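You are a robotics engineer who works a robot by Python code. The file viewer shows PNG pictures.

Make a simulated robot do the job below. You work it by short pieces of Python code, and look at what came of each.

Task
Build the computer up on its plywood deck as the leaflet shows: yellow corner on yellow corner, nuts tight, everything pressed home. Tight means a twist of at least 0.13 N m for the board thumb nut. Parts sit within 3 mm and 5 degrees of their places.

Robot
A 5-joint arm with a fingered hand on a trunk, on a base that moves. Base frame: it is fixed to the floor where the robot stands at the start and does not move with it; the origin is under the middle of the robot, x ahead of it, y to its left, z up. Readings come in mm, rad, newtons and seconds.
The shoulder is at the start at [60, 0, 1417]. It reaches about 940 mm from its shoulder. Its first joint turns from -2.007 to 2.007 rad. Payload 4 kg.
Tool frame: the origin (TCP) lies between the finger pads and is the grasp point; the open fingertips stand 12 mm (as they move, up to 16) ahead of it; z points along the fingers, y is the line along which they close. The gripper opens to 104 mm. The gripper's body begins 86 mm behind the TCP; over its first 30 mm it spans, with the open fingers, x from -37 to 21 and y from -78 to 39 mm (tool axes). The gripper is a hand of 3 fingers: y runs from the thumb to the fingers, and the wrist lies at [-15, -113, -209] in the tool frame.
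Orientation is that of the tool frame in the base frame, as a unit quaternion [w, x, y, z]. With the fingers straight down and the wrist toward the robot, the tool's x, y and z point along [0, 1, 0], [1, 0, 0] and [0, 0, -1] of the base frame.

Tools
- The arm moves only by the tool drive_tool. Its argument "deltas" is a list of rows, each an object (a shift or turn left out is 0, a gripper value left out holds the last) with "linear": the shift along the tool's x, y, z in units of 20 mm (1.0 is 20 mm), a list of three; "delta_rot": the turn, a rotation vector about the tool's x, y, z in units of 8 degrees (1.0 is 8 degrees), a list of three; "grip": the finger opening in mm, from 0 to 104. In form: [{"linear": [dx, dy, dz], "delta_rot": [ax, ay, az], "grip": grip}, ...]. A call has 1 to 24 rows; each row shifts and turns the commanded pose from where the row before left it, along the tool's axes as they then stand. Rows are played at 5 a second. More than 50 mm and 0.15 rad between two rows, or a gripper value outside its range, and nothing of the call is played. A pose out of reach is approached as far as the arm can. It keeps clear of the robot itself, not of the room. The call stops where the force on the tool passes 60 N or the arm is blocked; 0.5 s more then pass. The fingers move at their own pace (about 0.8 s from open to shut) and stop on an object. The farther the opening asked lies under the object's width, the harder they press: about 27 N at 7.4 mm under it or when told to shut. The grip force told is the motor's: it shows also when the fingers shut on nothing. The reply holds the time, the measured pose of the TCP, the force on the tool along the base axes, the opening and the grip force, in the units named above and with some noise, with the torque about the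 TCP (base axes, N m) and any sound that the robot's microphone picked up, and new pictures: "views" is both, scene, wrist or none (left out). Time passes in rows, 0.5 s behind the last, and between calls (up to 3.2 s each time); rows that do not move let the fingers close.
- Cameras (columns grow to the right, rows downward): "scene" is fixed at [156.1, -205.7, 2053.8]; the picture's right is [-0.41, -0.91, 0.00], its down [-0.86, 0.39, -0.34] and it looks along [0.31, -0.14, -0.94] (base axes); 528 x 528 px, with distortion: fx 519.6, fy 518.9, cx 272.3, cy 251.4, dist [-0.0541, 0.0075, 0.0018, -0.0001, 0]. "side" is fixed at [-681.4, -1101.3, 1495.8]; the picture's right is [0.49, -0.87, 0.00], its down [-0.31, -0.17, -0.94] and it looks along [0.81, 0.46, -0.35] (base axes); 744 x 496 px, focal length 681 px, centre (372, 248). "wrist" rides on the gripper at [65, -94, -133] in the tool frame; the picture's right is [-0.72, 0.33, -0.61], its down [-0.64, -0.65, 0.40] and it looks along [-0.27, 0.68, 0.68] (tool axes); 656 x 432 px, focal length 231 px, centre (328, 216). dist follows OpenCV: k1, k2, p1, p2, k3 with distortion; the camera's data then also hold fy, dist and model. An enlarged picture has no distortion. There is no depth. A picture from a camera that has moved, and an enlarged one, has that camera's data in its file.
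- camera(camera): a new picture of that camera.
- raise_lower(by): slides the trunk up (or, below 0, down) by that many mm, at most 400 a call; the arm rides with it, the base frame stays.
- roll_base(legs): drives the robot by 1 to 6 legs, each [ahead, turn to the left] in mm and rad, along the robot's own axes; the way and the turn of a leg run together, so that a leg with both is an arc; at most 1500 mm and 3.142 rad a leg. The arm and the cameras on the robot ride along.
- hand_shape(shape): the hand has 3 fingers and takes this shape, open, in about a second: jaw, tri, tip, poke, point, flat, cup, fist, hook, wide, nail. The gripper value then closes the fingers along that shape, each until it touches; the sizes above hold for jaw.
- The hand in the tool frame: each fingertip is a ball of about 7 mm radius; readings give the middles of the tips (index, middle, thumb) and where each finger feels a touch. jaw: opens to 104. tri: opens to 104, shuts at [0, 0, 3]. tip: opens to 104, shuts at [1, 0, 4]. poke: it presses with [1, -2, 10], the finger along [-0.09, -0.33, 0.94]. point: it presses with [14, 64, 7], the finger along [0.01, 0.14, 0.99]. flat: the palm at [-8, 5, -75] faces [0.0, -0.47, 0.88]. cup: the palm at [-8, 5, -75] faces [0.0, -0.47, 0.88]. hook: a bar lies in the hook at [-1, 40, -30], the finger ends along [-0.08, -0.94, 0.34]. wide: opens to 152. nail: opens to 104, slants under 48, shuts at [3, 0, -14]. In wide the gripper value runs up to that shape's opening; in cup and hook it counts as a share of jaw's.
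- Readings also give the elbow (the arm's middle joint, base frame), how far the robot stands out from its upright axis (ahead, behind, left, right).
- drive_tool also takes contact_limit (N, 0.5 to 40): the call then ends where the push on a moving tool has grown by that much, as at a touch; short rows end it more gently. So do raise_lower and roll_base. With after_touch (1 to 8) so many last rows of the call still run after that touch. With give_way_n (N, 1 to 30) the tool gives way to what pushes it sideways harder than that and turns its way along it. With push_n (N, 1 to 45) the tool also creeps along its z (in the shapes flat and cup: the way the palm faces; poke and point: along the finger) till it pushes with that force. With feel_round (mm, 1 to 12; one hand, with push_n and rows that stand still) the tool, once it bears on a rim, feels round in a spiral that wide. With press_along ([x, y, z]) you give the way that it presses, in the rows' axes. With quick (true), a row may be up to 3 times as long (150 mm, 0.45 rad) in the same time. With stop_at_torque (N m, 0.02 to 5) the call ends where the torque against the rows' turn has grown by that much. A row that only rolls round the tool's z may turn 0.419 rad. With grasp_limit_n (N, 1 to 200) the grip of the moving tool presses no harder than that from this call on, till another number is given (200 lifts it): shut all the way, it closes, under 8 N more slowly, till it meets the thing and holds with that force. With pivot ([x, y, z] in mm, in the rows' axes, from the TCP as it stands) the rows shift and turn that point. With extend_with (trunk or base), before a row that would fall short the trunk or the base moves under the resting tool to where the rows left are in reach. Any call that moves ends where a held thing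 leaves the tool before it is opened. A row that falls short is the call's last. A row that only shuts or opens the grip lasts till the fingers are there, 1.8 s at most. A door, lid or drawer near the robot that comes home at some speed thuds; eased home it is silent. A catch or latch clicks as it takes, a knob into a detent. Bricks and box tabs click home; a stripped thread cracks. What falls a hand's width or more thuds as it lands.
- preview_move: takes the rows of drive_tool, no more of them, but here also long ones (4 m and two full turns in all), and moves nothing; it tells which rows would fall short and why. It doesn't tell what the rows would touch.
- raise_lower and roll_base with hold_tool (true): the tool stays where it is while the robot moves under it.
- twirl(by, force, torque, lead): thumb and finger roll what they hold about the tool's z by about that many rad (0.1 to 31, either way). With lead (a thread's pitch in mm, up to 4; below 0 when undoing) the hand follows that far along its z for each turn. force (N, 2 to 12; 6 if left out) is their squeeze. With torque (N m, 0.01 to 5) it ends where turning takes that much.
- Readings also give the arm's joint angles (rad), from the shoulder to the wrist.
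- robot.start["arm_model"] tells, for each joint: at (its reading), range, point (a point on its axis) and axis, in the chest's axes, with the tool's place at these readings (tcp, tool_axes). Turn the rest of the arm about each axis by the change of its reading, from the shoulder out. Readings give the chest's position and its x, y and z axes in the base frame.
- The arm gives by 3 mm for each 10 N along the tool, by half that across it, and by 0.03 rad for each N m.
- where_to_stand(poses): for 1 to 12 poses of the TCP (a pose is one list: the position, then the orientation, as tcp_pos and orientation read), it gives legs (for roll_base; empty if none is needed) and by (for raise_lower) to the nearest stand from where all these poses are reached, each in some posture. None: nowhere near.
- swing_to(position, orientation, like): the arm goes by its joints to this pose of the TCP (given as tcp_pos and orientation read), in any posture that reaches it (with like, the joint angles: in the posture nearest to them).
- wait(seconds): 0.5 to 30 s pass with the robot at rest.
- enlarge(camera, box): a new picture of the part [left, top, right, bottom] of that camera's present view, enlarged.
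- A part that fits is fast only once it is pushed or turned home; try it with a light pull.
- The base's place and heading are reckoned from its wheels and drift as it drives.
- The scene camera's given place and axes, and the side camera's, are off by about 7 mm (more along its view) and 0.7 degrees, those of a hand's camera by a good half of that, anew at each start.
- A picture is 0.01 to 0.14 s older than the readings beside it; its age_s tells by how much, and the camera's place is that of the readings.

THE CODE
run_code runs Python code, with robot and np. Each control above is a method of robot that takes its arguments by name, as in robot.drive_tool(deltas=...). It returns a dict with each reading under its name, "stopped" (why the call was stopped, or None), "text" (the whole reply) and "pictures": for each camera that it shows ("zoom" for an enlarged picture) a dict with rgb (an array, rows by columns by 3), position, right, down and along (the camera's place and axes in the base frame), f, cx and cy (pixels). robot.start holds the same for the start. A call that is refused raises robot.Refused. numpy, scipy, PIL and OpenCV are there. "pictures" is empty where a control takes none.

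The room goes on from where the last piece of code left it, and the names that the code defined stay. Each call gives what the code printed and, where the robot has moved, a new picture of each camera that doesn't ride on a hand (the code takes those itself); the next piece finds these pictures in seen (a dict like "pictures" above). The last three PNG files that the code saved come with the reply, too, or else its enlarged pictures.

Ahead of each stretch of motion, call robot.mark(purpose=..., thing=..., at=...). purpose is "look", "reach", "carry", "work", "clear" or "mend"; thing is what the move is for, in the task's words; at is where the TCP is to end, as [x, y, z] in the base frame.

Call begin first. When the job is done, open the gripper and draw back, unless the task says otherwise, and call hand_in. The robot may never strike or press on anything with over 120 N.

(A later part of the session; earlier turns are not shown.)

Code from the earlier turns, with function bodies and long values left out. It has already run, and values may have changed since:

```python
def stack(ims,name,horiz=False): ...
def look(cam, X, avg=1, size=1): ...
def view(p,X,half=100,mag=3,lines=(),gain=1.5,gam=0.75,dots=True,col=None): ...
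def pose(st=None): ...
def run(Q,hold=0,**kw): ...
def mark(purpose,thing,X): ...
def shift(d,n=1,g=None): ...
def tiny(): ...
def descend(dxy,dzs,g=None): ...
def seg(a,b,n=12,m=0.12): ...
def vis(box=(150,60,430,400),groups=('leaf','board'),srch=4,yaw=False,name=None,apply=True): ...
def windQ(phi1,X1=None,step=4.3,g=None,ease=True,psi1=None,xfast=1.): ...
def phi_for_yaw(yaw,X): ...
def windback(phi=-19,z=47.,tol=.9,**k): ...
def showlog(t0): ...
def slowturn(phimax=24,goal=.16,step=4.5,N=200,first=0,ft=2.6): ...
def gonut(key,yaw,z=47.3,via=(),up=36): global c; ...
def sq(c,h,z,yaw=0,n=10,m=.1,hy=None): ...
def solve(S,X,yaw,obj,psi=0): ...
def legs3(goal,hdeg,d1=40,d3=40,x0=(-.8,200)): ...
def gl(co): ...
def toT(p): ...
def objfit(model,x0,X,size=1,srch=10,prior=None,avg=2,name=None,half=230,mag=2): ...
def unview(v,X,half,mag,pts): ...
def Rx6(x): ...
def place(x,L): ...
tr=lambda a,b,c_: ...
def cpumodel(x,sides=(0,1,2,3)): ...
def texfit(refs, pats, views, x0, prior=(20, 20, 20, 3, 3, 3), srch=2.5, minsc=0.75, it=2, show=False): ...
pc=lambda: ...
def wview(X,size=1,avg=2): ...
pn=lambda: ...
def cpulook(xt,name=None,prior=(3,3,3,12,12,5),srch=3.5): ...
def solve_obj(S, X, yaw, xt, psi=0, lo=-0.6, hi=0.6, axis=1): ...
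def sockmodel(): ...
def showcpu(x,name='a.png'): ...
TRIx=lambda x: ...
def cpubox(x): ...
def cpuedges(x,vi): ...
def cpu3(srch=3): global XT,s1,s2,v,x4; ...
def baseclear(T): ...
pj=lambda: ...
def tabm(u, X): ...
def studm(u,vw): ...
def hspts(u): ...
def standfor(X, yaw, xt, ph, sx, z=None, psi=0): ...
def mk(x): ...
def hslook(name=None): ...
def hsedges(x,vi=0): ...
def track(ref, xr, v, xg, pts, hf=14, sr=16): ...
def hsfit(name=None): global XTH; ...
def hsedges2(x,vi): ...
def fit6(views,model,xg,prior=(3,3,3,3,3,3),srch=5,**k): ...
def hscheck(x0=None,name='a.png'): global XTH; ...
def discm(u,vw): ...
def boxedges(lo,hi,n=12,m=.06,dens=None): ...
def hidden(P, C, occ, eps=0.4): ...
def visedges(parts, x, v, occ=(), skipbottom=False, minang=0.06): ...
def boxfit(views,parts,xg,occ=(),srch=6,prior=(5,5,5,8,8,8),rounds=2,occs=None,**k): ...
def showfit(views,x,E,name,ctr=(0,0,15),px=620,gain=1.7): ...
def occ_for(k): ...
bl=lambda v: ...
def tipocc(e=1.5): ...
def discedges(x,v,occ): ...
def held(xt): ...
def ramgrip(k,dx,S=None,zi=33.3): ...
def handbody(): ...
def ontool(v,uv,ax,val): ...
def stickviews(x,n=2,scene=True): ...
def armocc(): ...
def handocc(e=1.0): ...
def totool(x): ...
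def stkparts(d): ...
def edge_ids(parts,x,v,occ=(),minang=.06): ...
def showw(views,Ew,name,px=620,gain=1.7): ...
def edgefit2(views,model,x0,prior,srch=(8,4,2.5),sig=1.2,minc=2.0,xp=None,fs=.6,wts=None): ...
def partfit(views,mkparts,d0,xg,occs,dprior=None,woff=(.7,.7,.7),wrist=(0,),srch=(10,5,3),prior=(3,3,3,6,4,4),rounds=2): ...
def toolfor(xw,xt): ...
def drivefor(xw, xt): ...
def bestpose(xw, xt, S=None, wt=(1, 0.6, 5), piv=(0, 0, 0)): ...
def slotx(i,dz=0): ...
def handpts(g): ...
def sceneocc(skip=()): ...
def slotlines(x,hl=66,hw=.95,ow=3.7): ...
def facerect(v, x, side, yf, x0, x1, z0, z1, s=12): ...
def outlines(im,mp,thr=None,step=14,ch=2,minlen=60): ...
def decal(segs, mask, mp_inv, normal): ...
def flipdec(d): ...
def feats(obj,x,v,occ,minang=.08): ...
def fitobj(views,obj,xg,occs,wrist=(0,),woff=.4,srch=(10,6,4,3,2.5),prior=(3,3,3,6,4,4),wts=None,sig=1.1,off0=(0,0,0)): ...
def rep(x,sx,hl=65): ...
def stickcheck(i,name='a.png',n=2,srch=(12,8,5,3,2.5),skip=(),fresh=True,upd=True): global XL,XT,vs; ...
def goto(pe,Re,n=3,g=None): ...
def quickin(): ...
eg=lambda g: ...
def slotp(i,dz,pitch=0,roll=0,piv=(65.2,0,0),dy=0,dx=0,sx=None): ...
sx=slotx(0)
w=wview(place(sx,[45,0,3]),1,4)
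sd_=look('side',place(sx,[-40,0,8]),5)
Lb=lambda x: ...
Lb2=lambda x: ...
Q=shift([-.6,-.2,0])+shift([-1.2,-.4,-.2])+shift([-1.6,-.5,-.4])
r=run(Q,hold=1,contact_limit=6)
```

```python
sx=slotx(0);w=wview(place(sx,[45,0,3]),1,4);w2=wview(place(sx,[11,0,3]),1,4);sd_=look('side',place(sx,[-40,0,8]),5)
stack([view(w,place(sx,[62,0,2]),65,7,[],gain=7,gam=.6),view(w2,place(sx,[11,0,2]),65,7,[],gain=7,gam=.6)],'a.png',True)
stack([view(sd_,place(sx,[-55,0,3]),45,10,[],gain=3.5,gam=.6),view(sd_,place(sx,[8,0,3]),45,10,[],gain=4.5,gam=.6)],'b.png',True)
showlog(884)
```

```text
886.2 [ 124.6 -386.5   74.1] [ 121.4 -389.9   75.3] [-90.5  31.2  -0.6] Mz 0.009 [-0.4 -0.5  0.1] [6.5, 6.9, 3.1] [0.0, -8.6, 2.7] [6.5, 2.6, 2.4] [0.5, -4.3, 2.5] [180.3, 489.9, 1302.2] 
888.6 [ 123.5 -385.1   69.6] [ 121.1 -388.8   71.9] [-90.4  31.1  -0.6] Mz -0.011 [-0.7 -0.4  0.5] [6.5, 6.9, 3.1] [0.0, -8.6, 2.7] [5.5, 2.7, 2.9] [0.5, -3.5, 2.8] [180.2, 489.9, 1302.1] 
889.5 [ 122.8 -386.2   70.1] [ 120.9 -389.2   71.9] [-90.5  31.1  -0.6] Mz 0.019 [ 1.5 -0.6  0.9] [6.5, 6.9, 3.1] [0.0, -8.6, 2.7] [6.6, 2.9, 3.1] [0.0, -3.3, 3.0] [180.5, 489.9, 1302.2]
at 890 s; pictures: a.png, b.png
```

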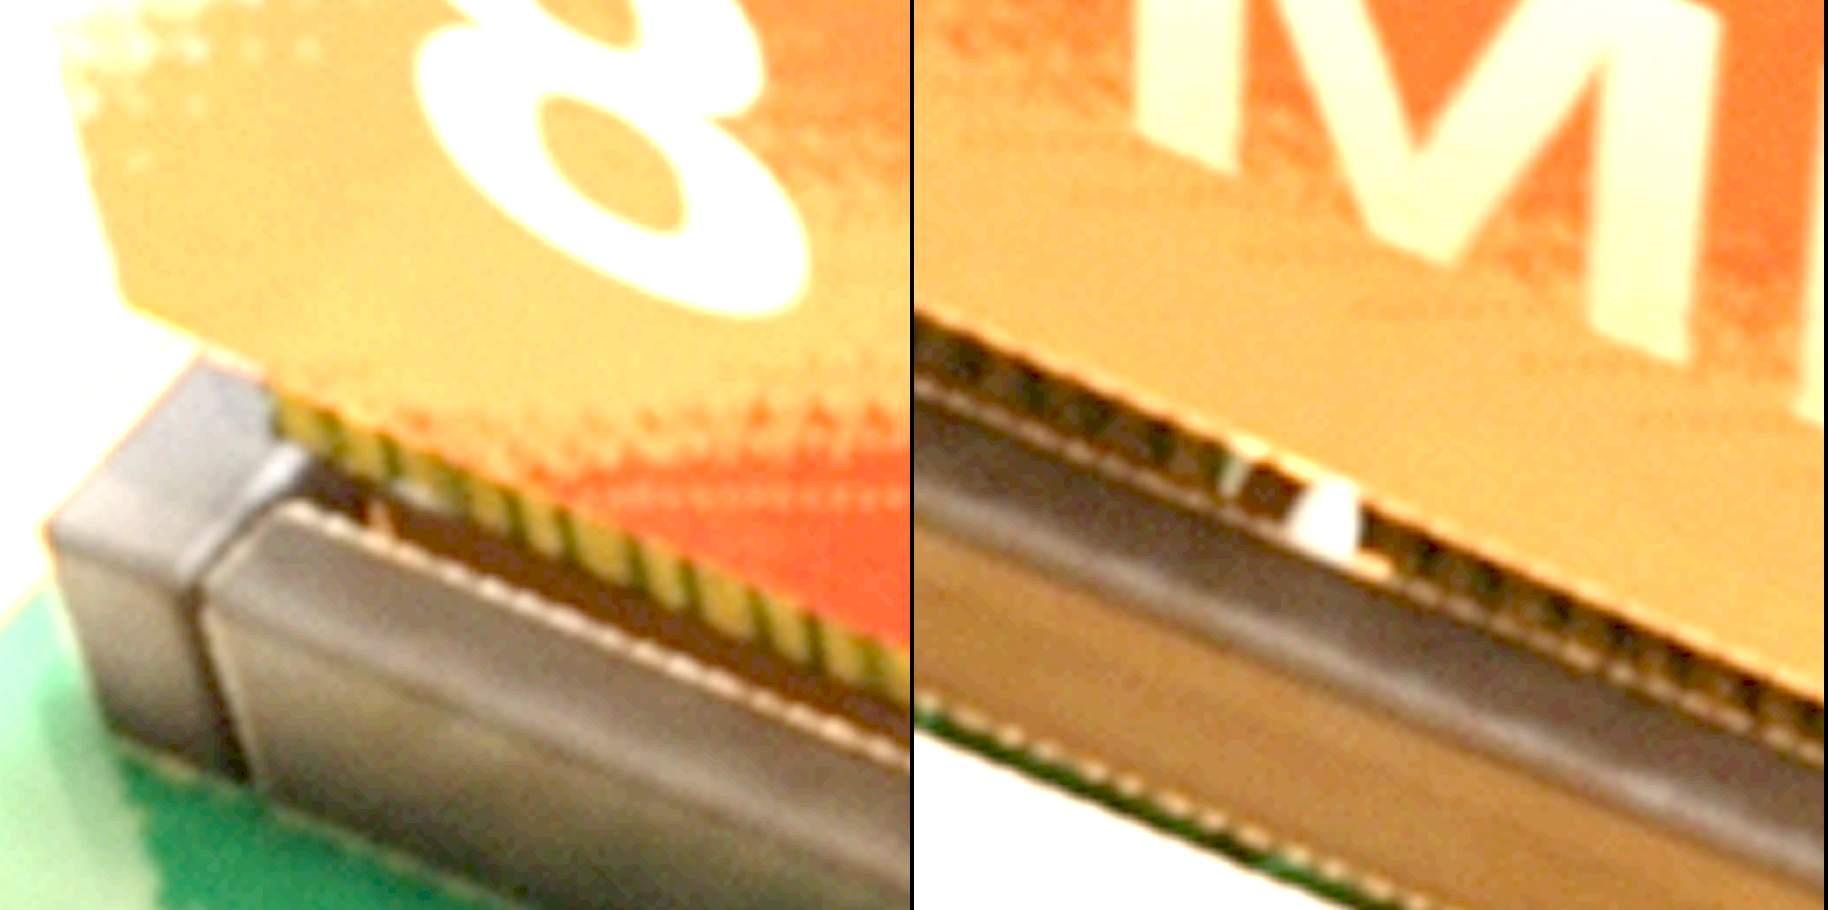

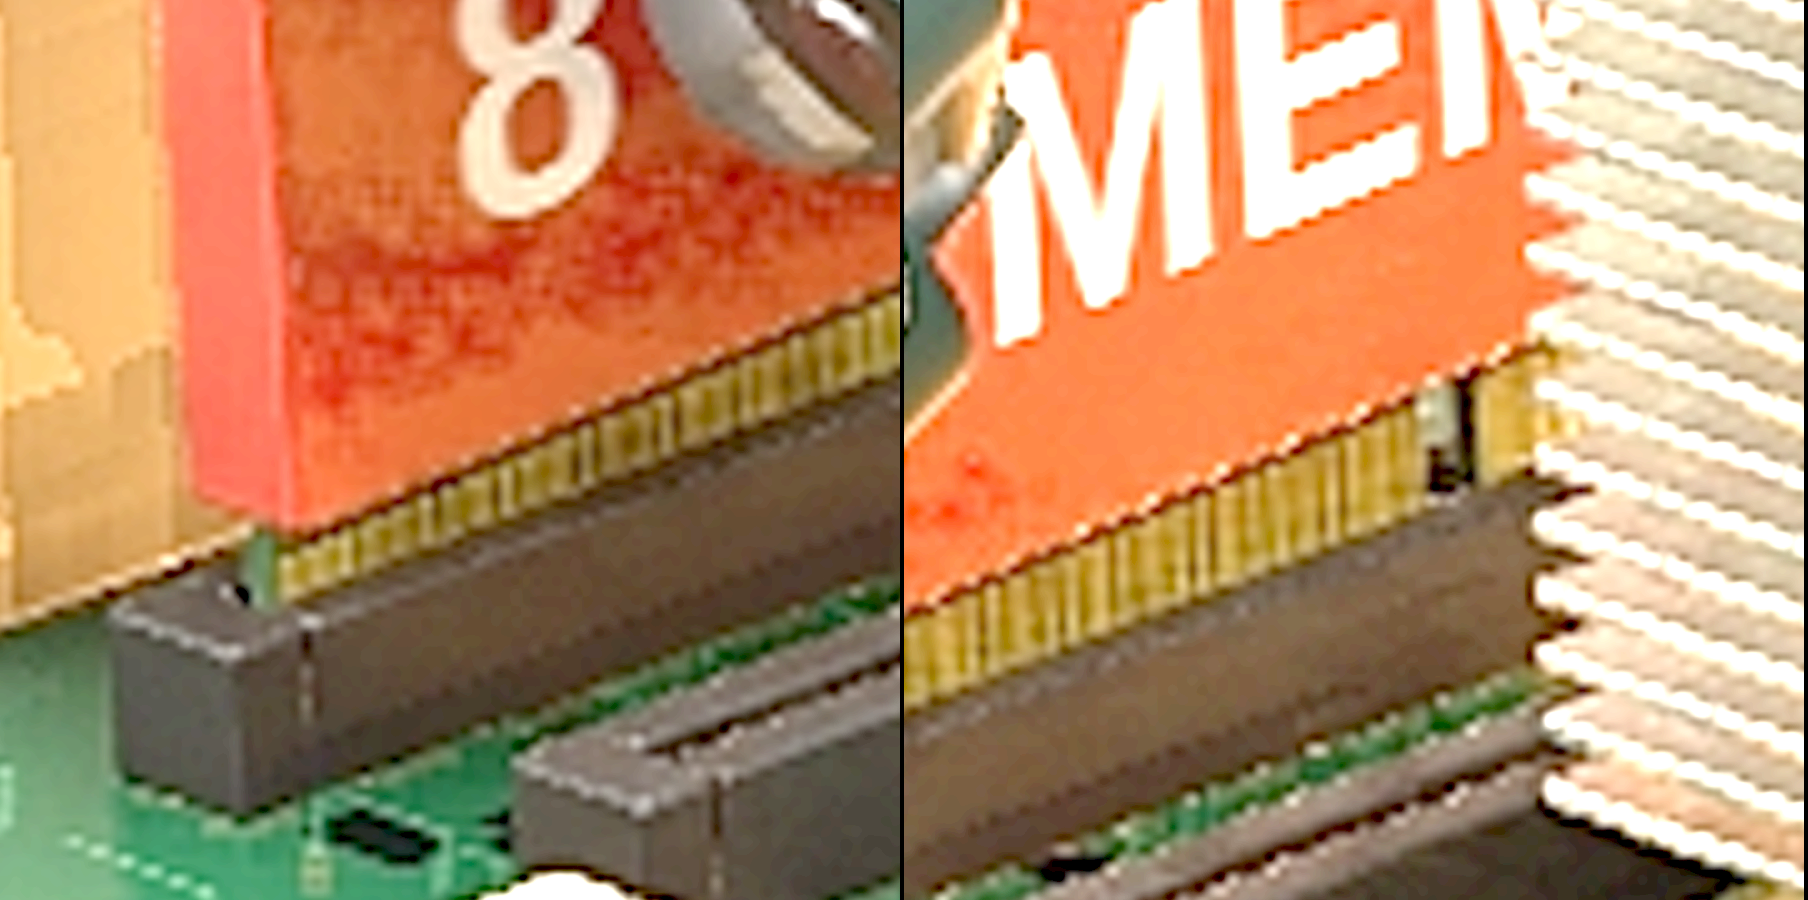

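```python
Q=descend([0,.3],[1,2,3,4,5,6,7,8,9])
r=run(Q,contact_limit=14);print(r['fingertips'])
q=vis((100,0,560,432),srch=4);stickcheck(0)
```

```text
T [ 120.82 -387.45   68.98] ypp [-90.61  31.31  -0.81] F [-0.68  2.03 10.2 ] gap 2.7 gf 22.4 touch: [[5.8, 3.6, 3.9], [-11.2, 3.3, 3.3], [0.0, -3.9, 3.2]] stops so far: 1
[[6.5, 6.9, 3.1], [-10.9, 6.6, 2.2], [0.0, -8.6, 2.7]]
n 132 inl 130 med px 0.54 sd [0.17 0.08 0.14] [0.02 0.04 0.02]
moved [-0.76  0.55  0.19] [-0.26 -0.2  -0.03] S [-322.1   212.92  443.73]
centre [ 1.04  0.56 -2.18] front [-63.85   0.51  -6.06] rear [65.92  0.6   1.69] rot [ 2.07 -3.42  0.1 ] woff [ 0.19 -0.2  -0.  ] ([(508, 380, 0.51), (271, 260, 0.48), (4, 3, 0.9)], array([0.2 , 0.22, 0.14, 0.24, 0.19, 0.12])) moved [ 0.64  0.43  1.58  1.27 -2.26  0.12]
at 892 s; pictures: scene, side, a.png
```

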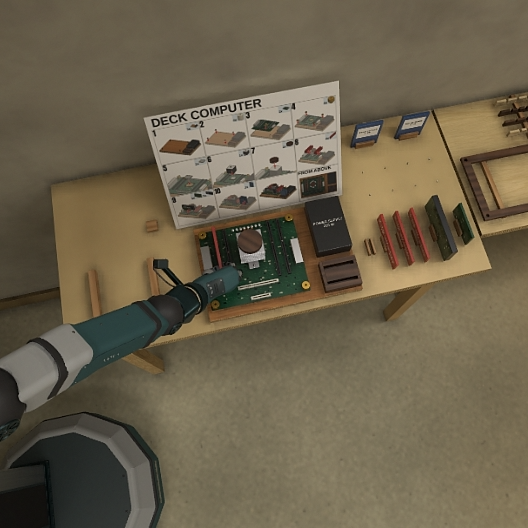

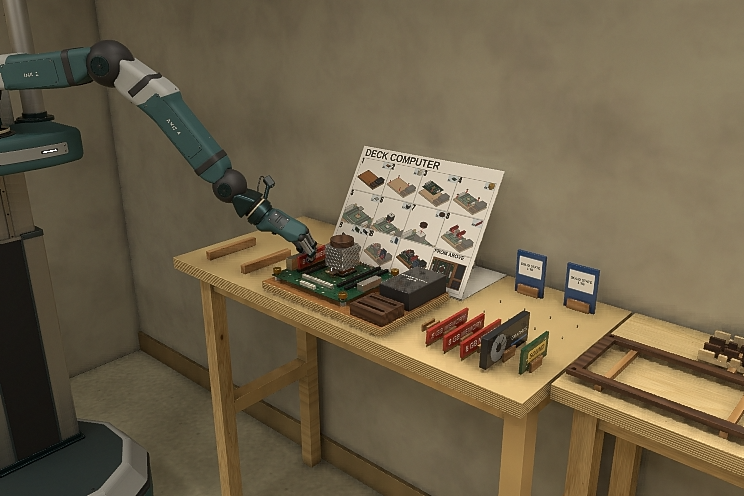

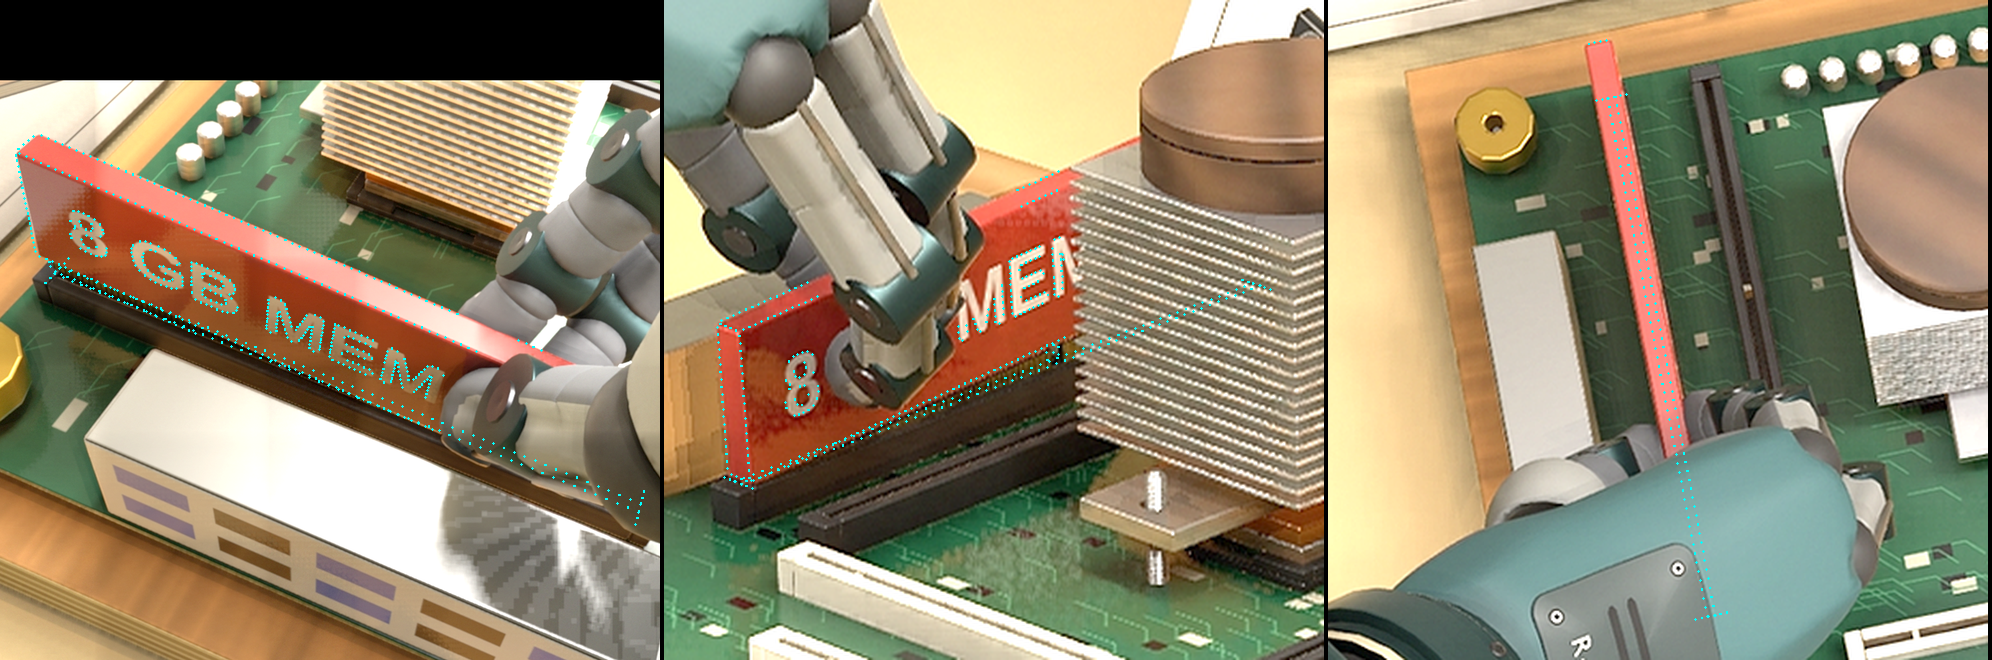

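```python
Q=[]
for k in range(1,9): Q+=shift([.15*k,.1*k,-k*1.0])
r=run(Q,contact_limit=16);print(r['fingertips'])
q=vis((100,0,560,432),srch=4);stickcheck(0)
```

```text
T [ 120.69 -387.91   65.75] ypp [-90.54  31.4   -1.1 ] F [-5.32  1.3  16.1 ] gap 2.3 gf 22.2 touch: [[8.6, 1.6, 3.3], [-11.0, 1.0, 2.8], [1.7, -4.4, 3.2]] stops so far: 1
[[9.1, 5.7, 3.0], [-10.9, 6.6, 2.2], [2.4, -9.7, 3.4]]
n 128 inl 126 med px 0.51 sd [0.18 0.08 0.19] [0.02 0.04 0.02]
moved [-1.29  0.79 -0.48] [-0.16 -0.2  -0.08] S [-322.74  213.68  443.34]
centre [ 1.1   0.51 -2.91] front [-63.82   0.36  -6.07] rear [66.02  0.65  0.26] rot [ 0.57 -2.79  0.14] woff [ 0.11 -0.27  0.03] ([(495, 358, 0.51), (250, 232, 0.33), (67, 64, 0.29)], array([0.14, 0.13, 0.12, 0.25, 0.18, 0.11])) moved [ 0.68  0.25  3.13 -2.12  1.26 -0.09]
at 894 s; pictures: scene, side, a.png
```

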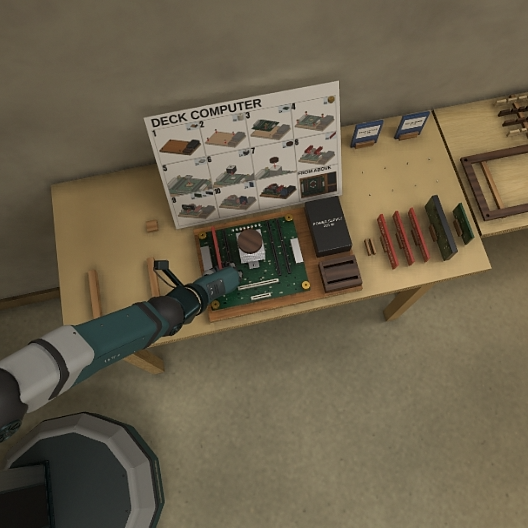

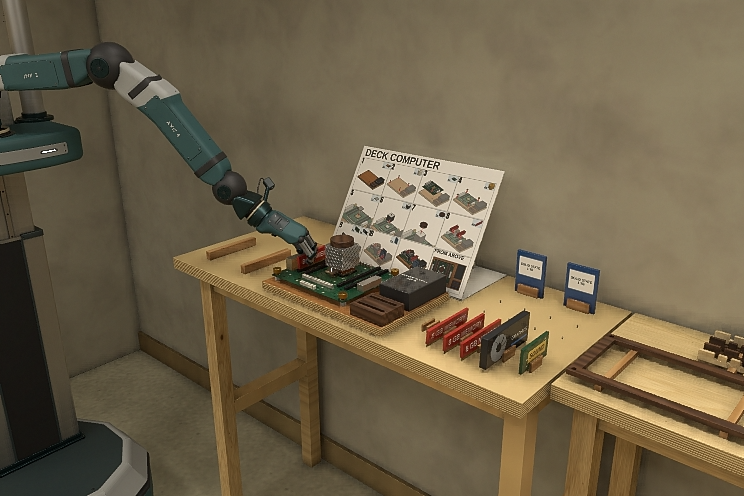

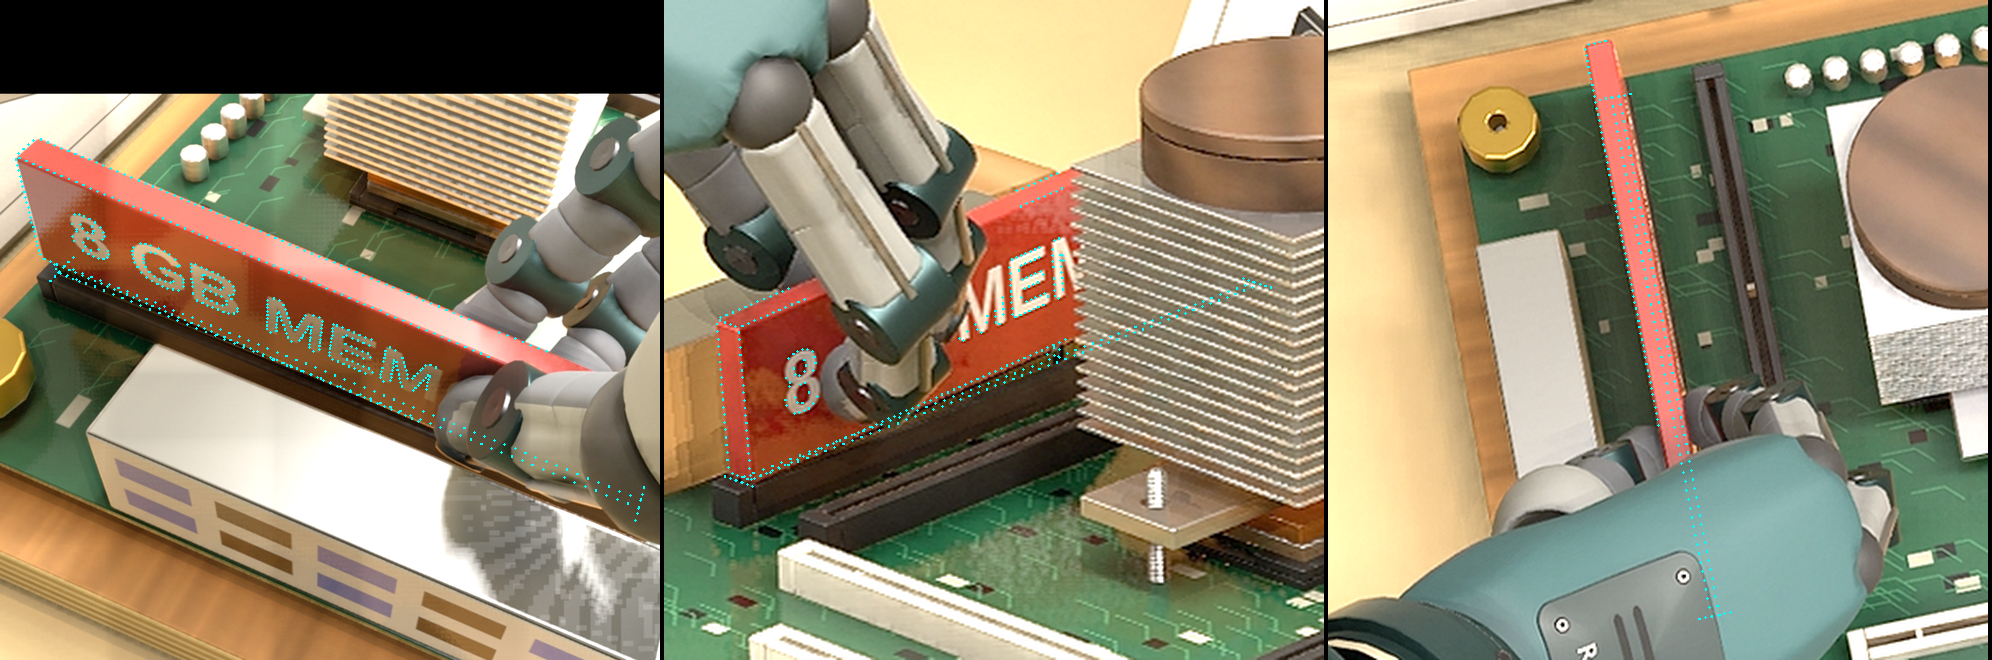

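```python
Q=shift([-1,0,0])+shift([-2,0,0])+shift([-3,0,-.5])+shift([-3.5,0,-1.5])+shift([-3.8,0,-2.5])+shift([-4,0,-3.5])
r=run(Q,contact_limit=14);print(r['fingertips'])
q=vis((100,0,560,432),srch=4);stickcheck(0)
```

```text
T [ 117.6  -386.46   63.04] ypp [-90.71  31.54  -1.14] F [ 0.01  1.41 20.9 ] gap 1.9 gf 22.1 touch: [[9.1, 2.9, 3.1], [-11.5, 2.3, 3.1], [3.0, -4.2, 2.8]] stops so far: 1
[[9.4, 6.8, 3.3], [-10.9, 6.6, 2.2], [2.6, -9.1, 3.2]]
n 128 inl 126 med px 0.52 sd [0.18 0.08 0.19] [0.02 0.04 0.02]
moved [ 0.57 -0.35  1.27] [-0.28 -0.21 -0.04] S [-322.86  214.68  444.61]
centre [ 1.1   0.61 -2.92] front [-63.82   0.52  -6.05] rear [66.03  0.7   0.22] rot [ 1.35 -2.76  0.11] woff [ 0.08 -0.31  0.05] ([(510, 385, 0.55), (227, 207, 0.46), (69, 67, 0.29)], array([0.14, 0.13, 0.12, 0.25, 0.18, 0.12])) moved [ 1.16 -0.08  0.86  1.46  0.28  0.24]
at 895 s; pictures: scene, side, a.png
```

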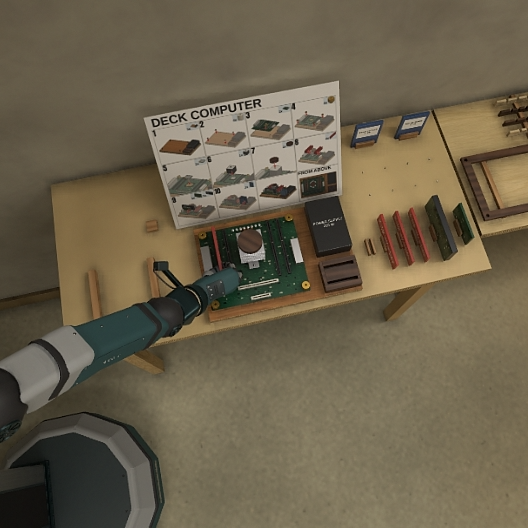

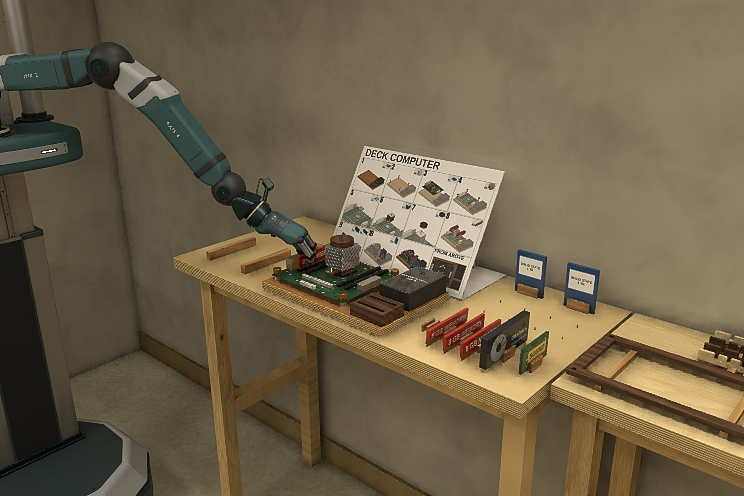

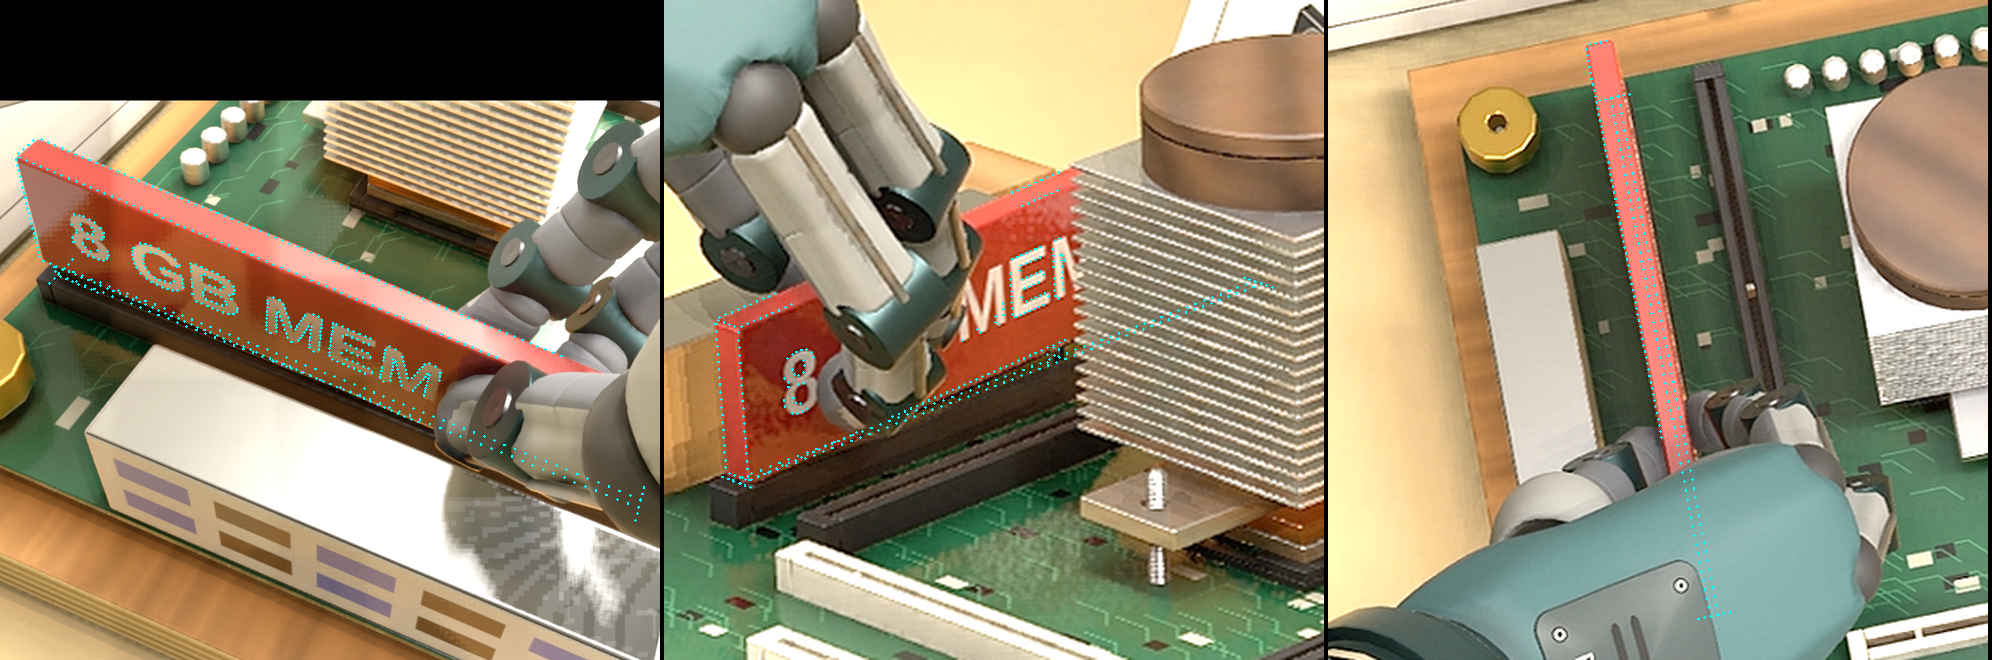

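```python
sx=slotx(0);w=wview(place(sx,[55,0,3]),1,5);sd_=look('side',place(sx,[-40,0,8]),5)
Lc_=[place(XL,P) for P in (seg([55,.7,0],[65.2,.7,0],5,0),seg([65.2,.7,0],[65.2,.7,6.75],5,0))]
stack([view(w,place(sx,[62,0,2]),50,9,[],gain=7,gam=.6),view(w,place(sx,[62,0,2]),50,9,Lc_+slotlines(sx),gain=7,gam=.6)],'a.png',True)
stack([view(sd_,place(sx,[-58,0,3]),45,10,[],gain=3.5,gam=.6),view(sd_,place(sx,[8,0,3]),45,10,[],gain=4.5,gam=.6)],'b.png',True)
```

```text
at 895 s; pictures: a.png, b.png
```

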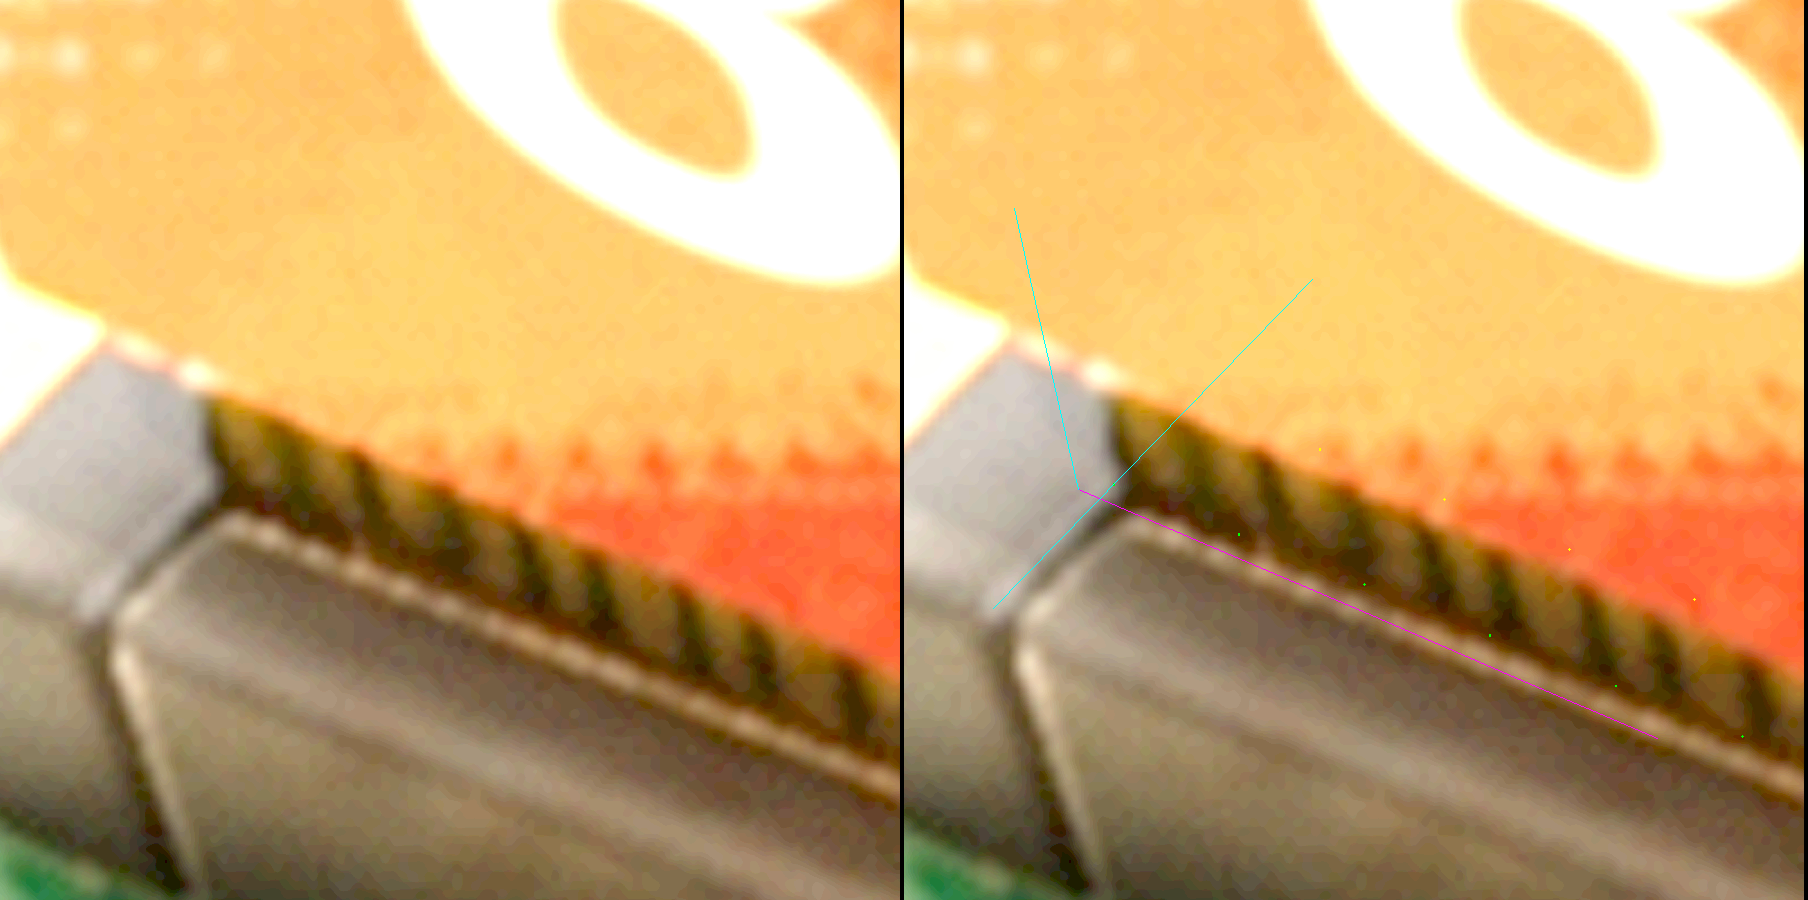

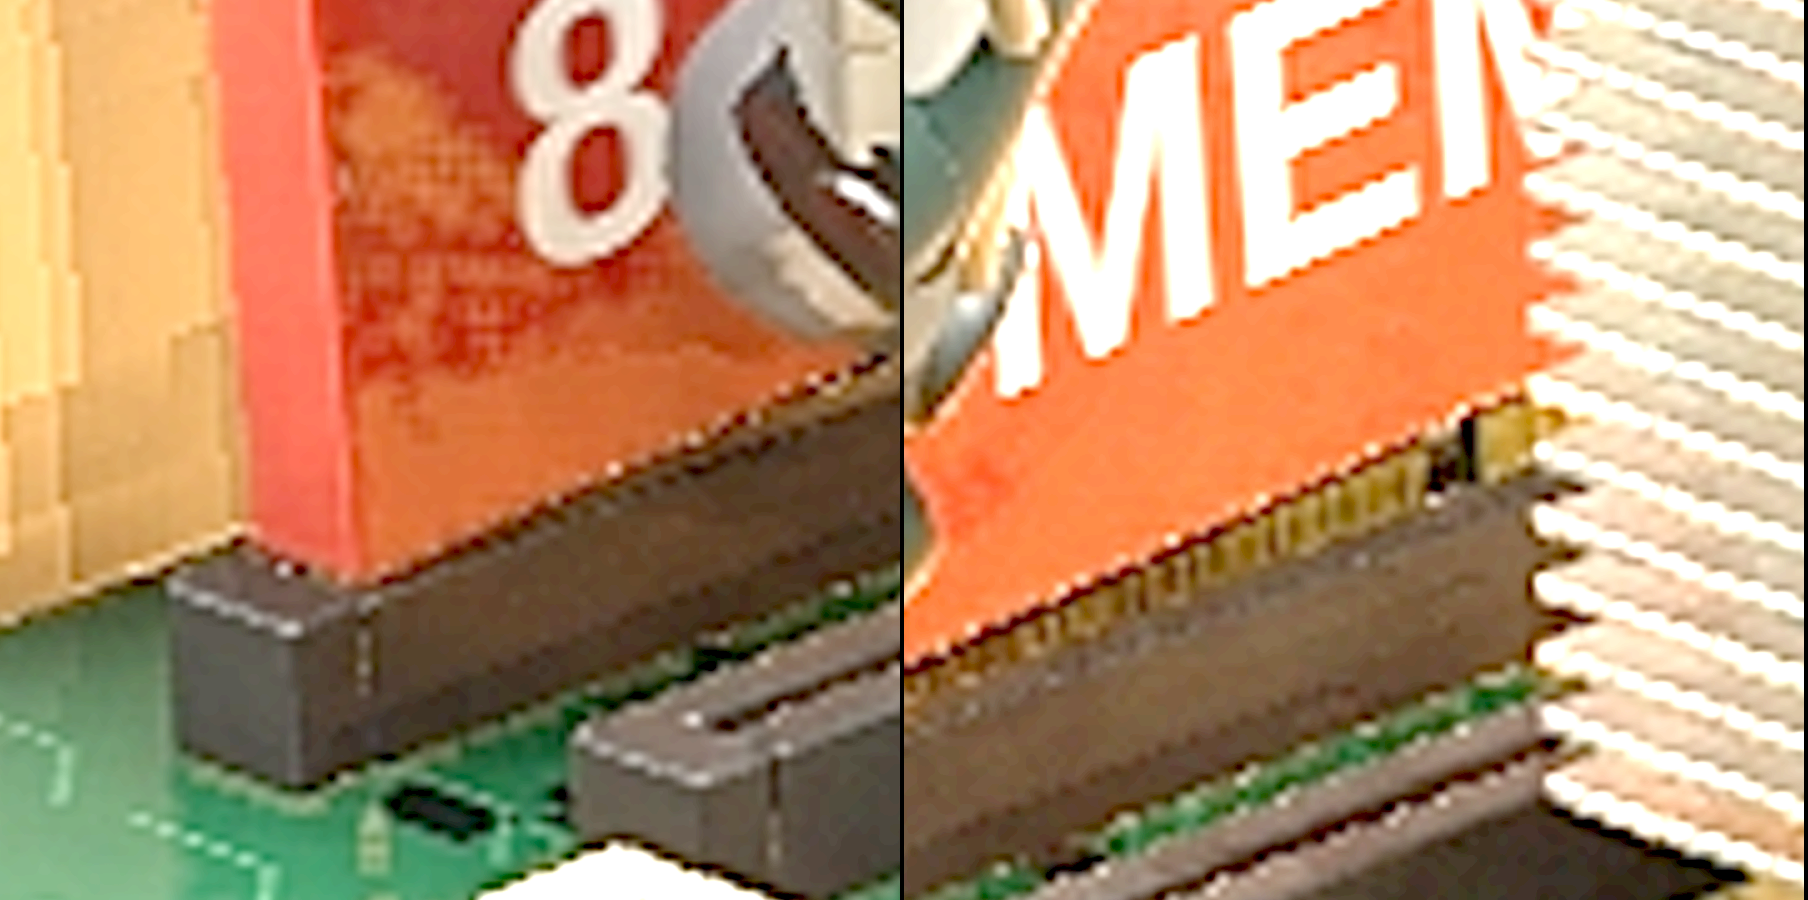

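```python
Q=shift([-.5,0,2])+shift([-1.5,0,4])+shift([-2.5,0,5.5])+shift([-3.5,0,6.5])+shift([-4.5,0,7])
r=run(Q,hold=1);print(r['fingertips'])
q=vis((100,0,560,432),srch=4);stickcheck(0,name=None);tiny()
```

```text
T [ 115.52 -386.14   65.88] ypp [-91.01  31.52  -0.81] F [8.99 1.42 9.6 ] gap 1.1 gf 21.8 touch: [[8.4, 3.4, 2.6], [-11.6, 2.5, 4.0], [3.3, -3.9, 3.3]] stops so far: 1
[[9.4, 6.8, 3.3], [-10.9, 6.6, 2.2], [4.0, -8.1, 2.8]]
n 127 inl 125 med px 0.48 sd [0.18 0.08 0.19] [0.02 0.04 0.02]
moved [ 1.65 -0.3  -1.58] [-0.25 -0.12 -0.01] S [-319.26  211.42  442.34]
centre [ 1.04  0.57 -2.83] front [-63.88   0.53  -6.  ] rear [65.97  0.61  0.35] rot [ 1.5  -2.8   0.07] woff [ 0.08 -0.27  0.07] ([(509, 374, 0.53), (226, 213, 0.31), (67, 64, 0.29)], array([0.14, 0.13, 0.12, 0.26, 0.18, 0.12])) moved [ 0.95 -0.34  0.09 -0.31 -0.09  0.47]
at 896 s; pictures: scene, side, t.png
```

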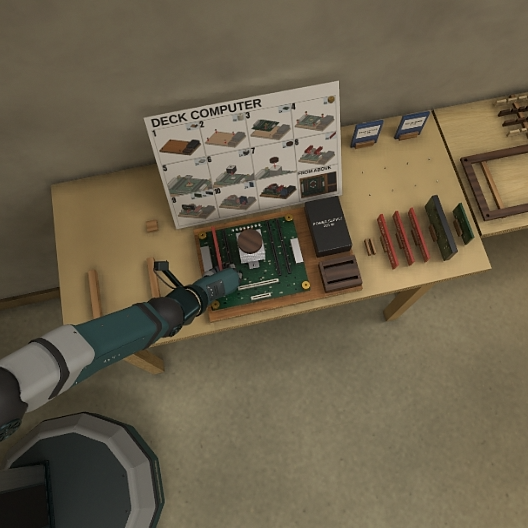

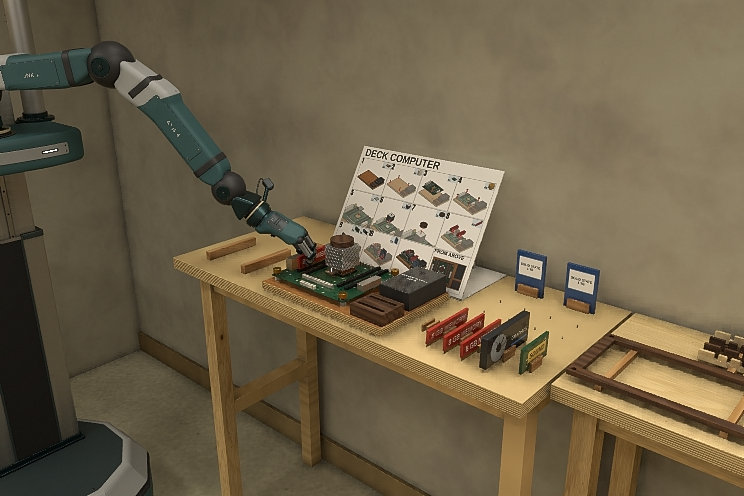

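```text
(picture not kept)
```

```python
mark('mend','RAM stick',pose()[0]+[0,0,6])
Q=[]
for k in range(1,6): Q+=shift([1.1*k,0,1.8*k])
r=run(Q,hold=2);print(r['fingertips'])
q=vis((100,0,560,432),srch=4);stickcheck(0,name=None);tiny()
```

```text
T [ 118.34 -385.9    67.19] ypp [-90.94  31.46  -0.64] F [ 0.9   0.83 -3.8 ] gap 1.1 gf 21.6 mean force: [0.81, -0.15, -3.38] touch: [[8.9, 3.0, 3.3], [-9.7, 2.7, 2.4], [2.9, -5.3, 2.8]] stops so far: 1
[[9.4, 6.8, 3.3], [-9.9, 7.6, 3.7], [4.0, -8.1, 2.8]]
n 128 inl 126 med px 0.5 sd [0.18 0.08 0.19] [0.02 0.04 0.02]
moved [-0.45 -0.29 -1.79] [-0.06 -0.07 -0.02] S [-319.65  210.29  441.25]
centre [ 1.06  0.46 -2.82] front [-63.86   0.36  -6.04] rear [65.98  0.55  0.41] rot [ 0.71 -2.85  0.1 ] woff [ 0.09 -0.26  0.08] ([(501, 376, 0.52), (250, 235, 0.34), (66, 63, 0.28)], array([0.14, 0.13, 0.12, 0.25, 0.18, 0.11])) moved [-0.68 -0.49 -1.04 -1.67 -0.18 -0.05]
at 898 s; pictures: scene, side, t.png
```

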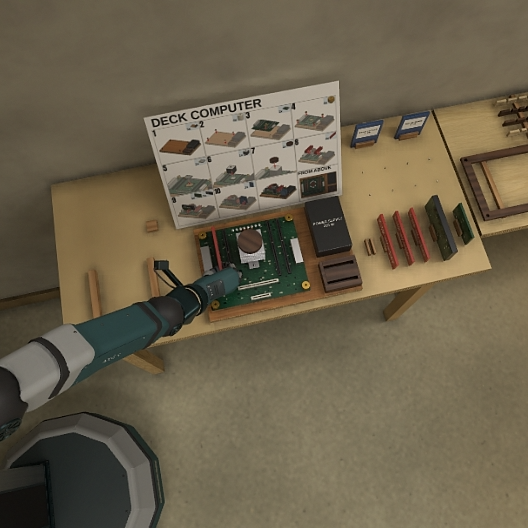

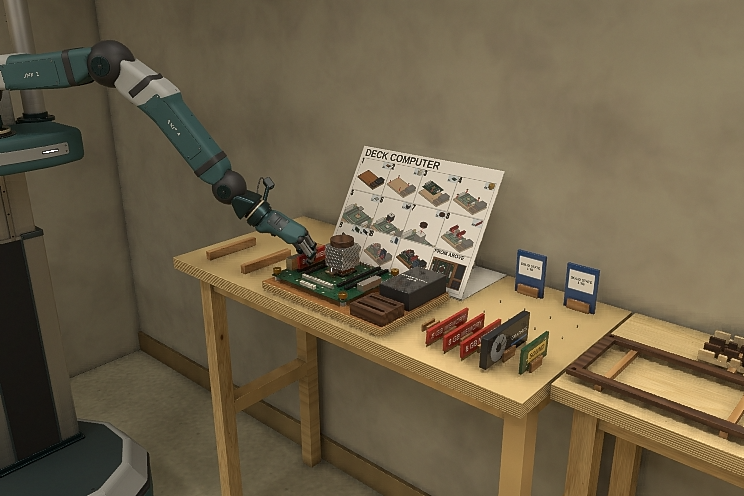

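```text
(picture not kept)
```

```python
Q=shift([-1.2,0,.5])+shift([-2,0,1.5])+shift([-2,0,3])+shift([-1.8,0,4.5])+shift([-1.6,0,5.5])
r=run(Q,hold=2);print(r['fingertips'])
q=vis((100,0,560,432),srch=4);stickcheck(0,name=None);tiny()
```

```text
T [ 117.01 -385.94   72.26] ypp [-90.95  31.45  -0.72] F [-0.28  0.57 -0.8 ] gap 1.8 gf 22.5 mean force: [0.26, -0.19, -0.43] touch: [[8.5, 2.8, 3.9], [-9.5, 3.3, 2.7], [2.8, -4.3, 2.3]] stops so far: 1
[[9.4, 7.2, 3.7], [-10.4, 8.4, 3.6], [4.0, -8.1, 2.8]]
n 128 inl 126 med px 0.48 sd [0.2  0.08 0.21] [0.02 0.05 0.02]
moved [-1.04 -0.34  0.33] [-0.13 -0.06 -0.06] S [-320.96  210.25  441.68]
centre [-1.31  0.07  4.02] front [-66.28   0.24   2.04] rear [63.66 -0.1   6.01] rot [ 0.52 -1.75 -0.14] woff [ 0.23 -0.14  0.05] ([(535, 393, 0.45), (303, 282, 0.29), (66, 62, 0.28)], array([0.13, 0.11, 0.1 , 0.19, 0.16, 0.1 ])) moved [-0.46 -0.23 -0.36 -0.19  1.91 -0.41]
at 899 s; pictures: scene, side, t.png
```

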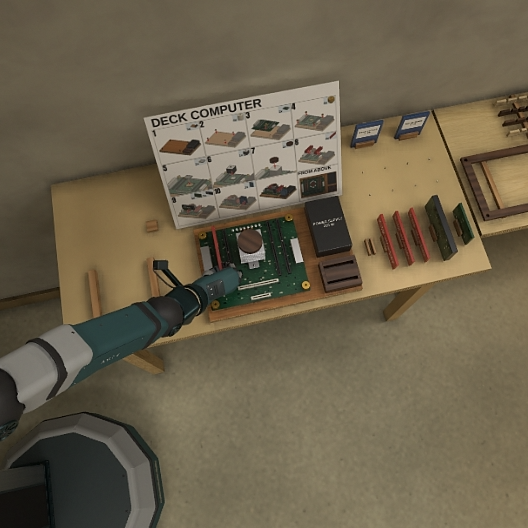

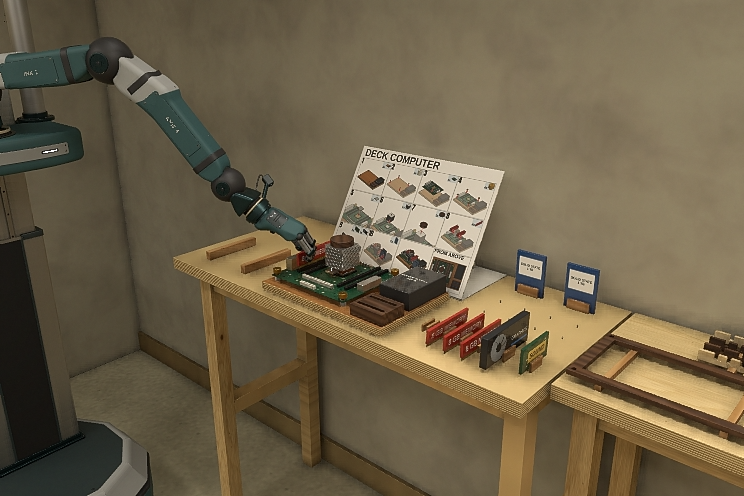

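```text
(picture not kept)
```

```python
r=run(shift([1.25,.4,-.7],2),hold=2)
q=vis((100,0,560,432),srch=4);stickcheck(0,name=None);tiny()
```

```text
T [ 115.76 -385.53   71.11] ypp [-90.93  31.39  -0.62] F [ 0.95  0.43 -0.3 ] gap 1.8 gf 22.1 mean force: [0.0, 0.07, -0.64] touch: [[9.0, 3.5, 2.9], [-10.0, 2.9, 2.4], [2.8, -4.8, 3.2]] stops so far: 1
n 128 inl 126 med px 0.49 sd [0.2  0.08 0.21] [0.02 0.04 0.02]
moved [ 0.78 -0.36  1.17] [-0.19 -0.11 -0.04] S [-320.16  209.89  442.85]
centre [-0.75  0.51  3.73] front [-65.72   0.68   1.8 ] rear [64.22  0.34  5.65] rot [ 0.67 -1.7  -0.14] woff [ 0.2  -0.18  0.03] ([(536, 413, 0.36), (301, 281, 0.29), (66, 64, 0.29)], array([0.13, 0.11, 0.1 , 0.18, 0.16, 0.1 ])) moved [ 0.03 -0.01  0.05  0.08 -0.02 -0.02]
at 900 s; pictures: scene, side, t.png
```

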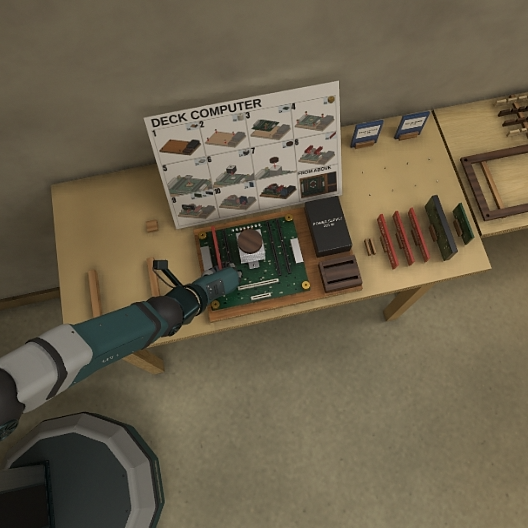

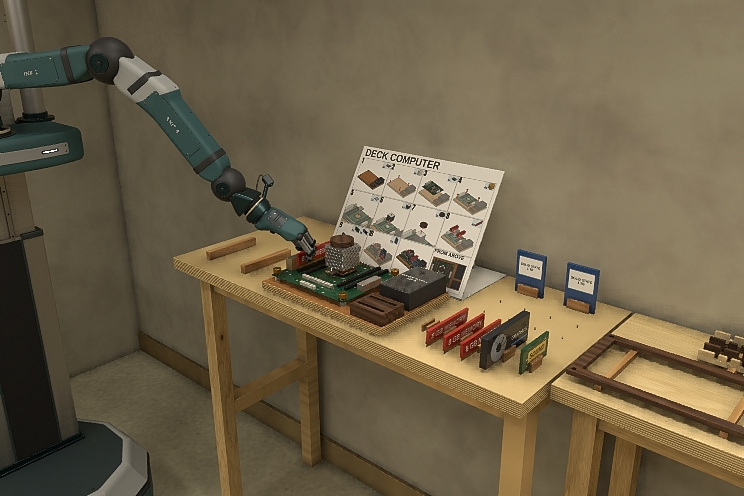

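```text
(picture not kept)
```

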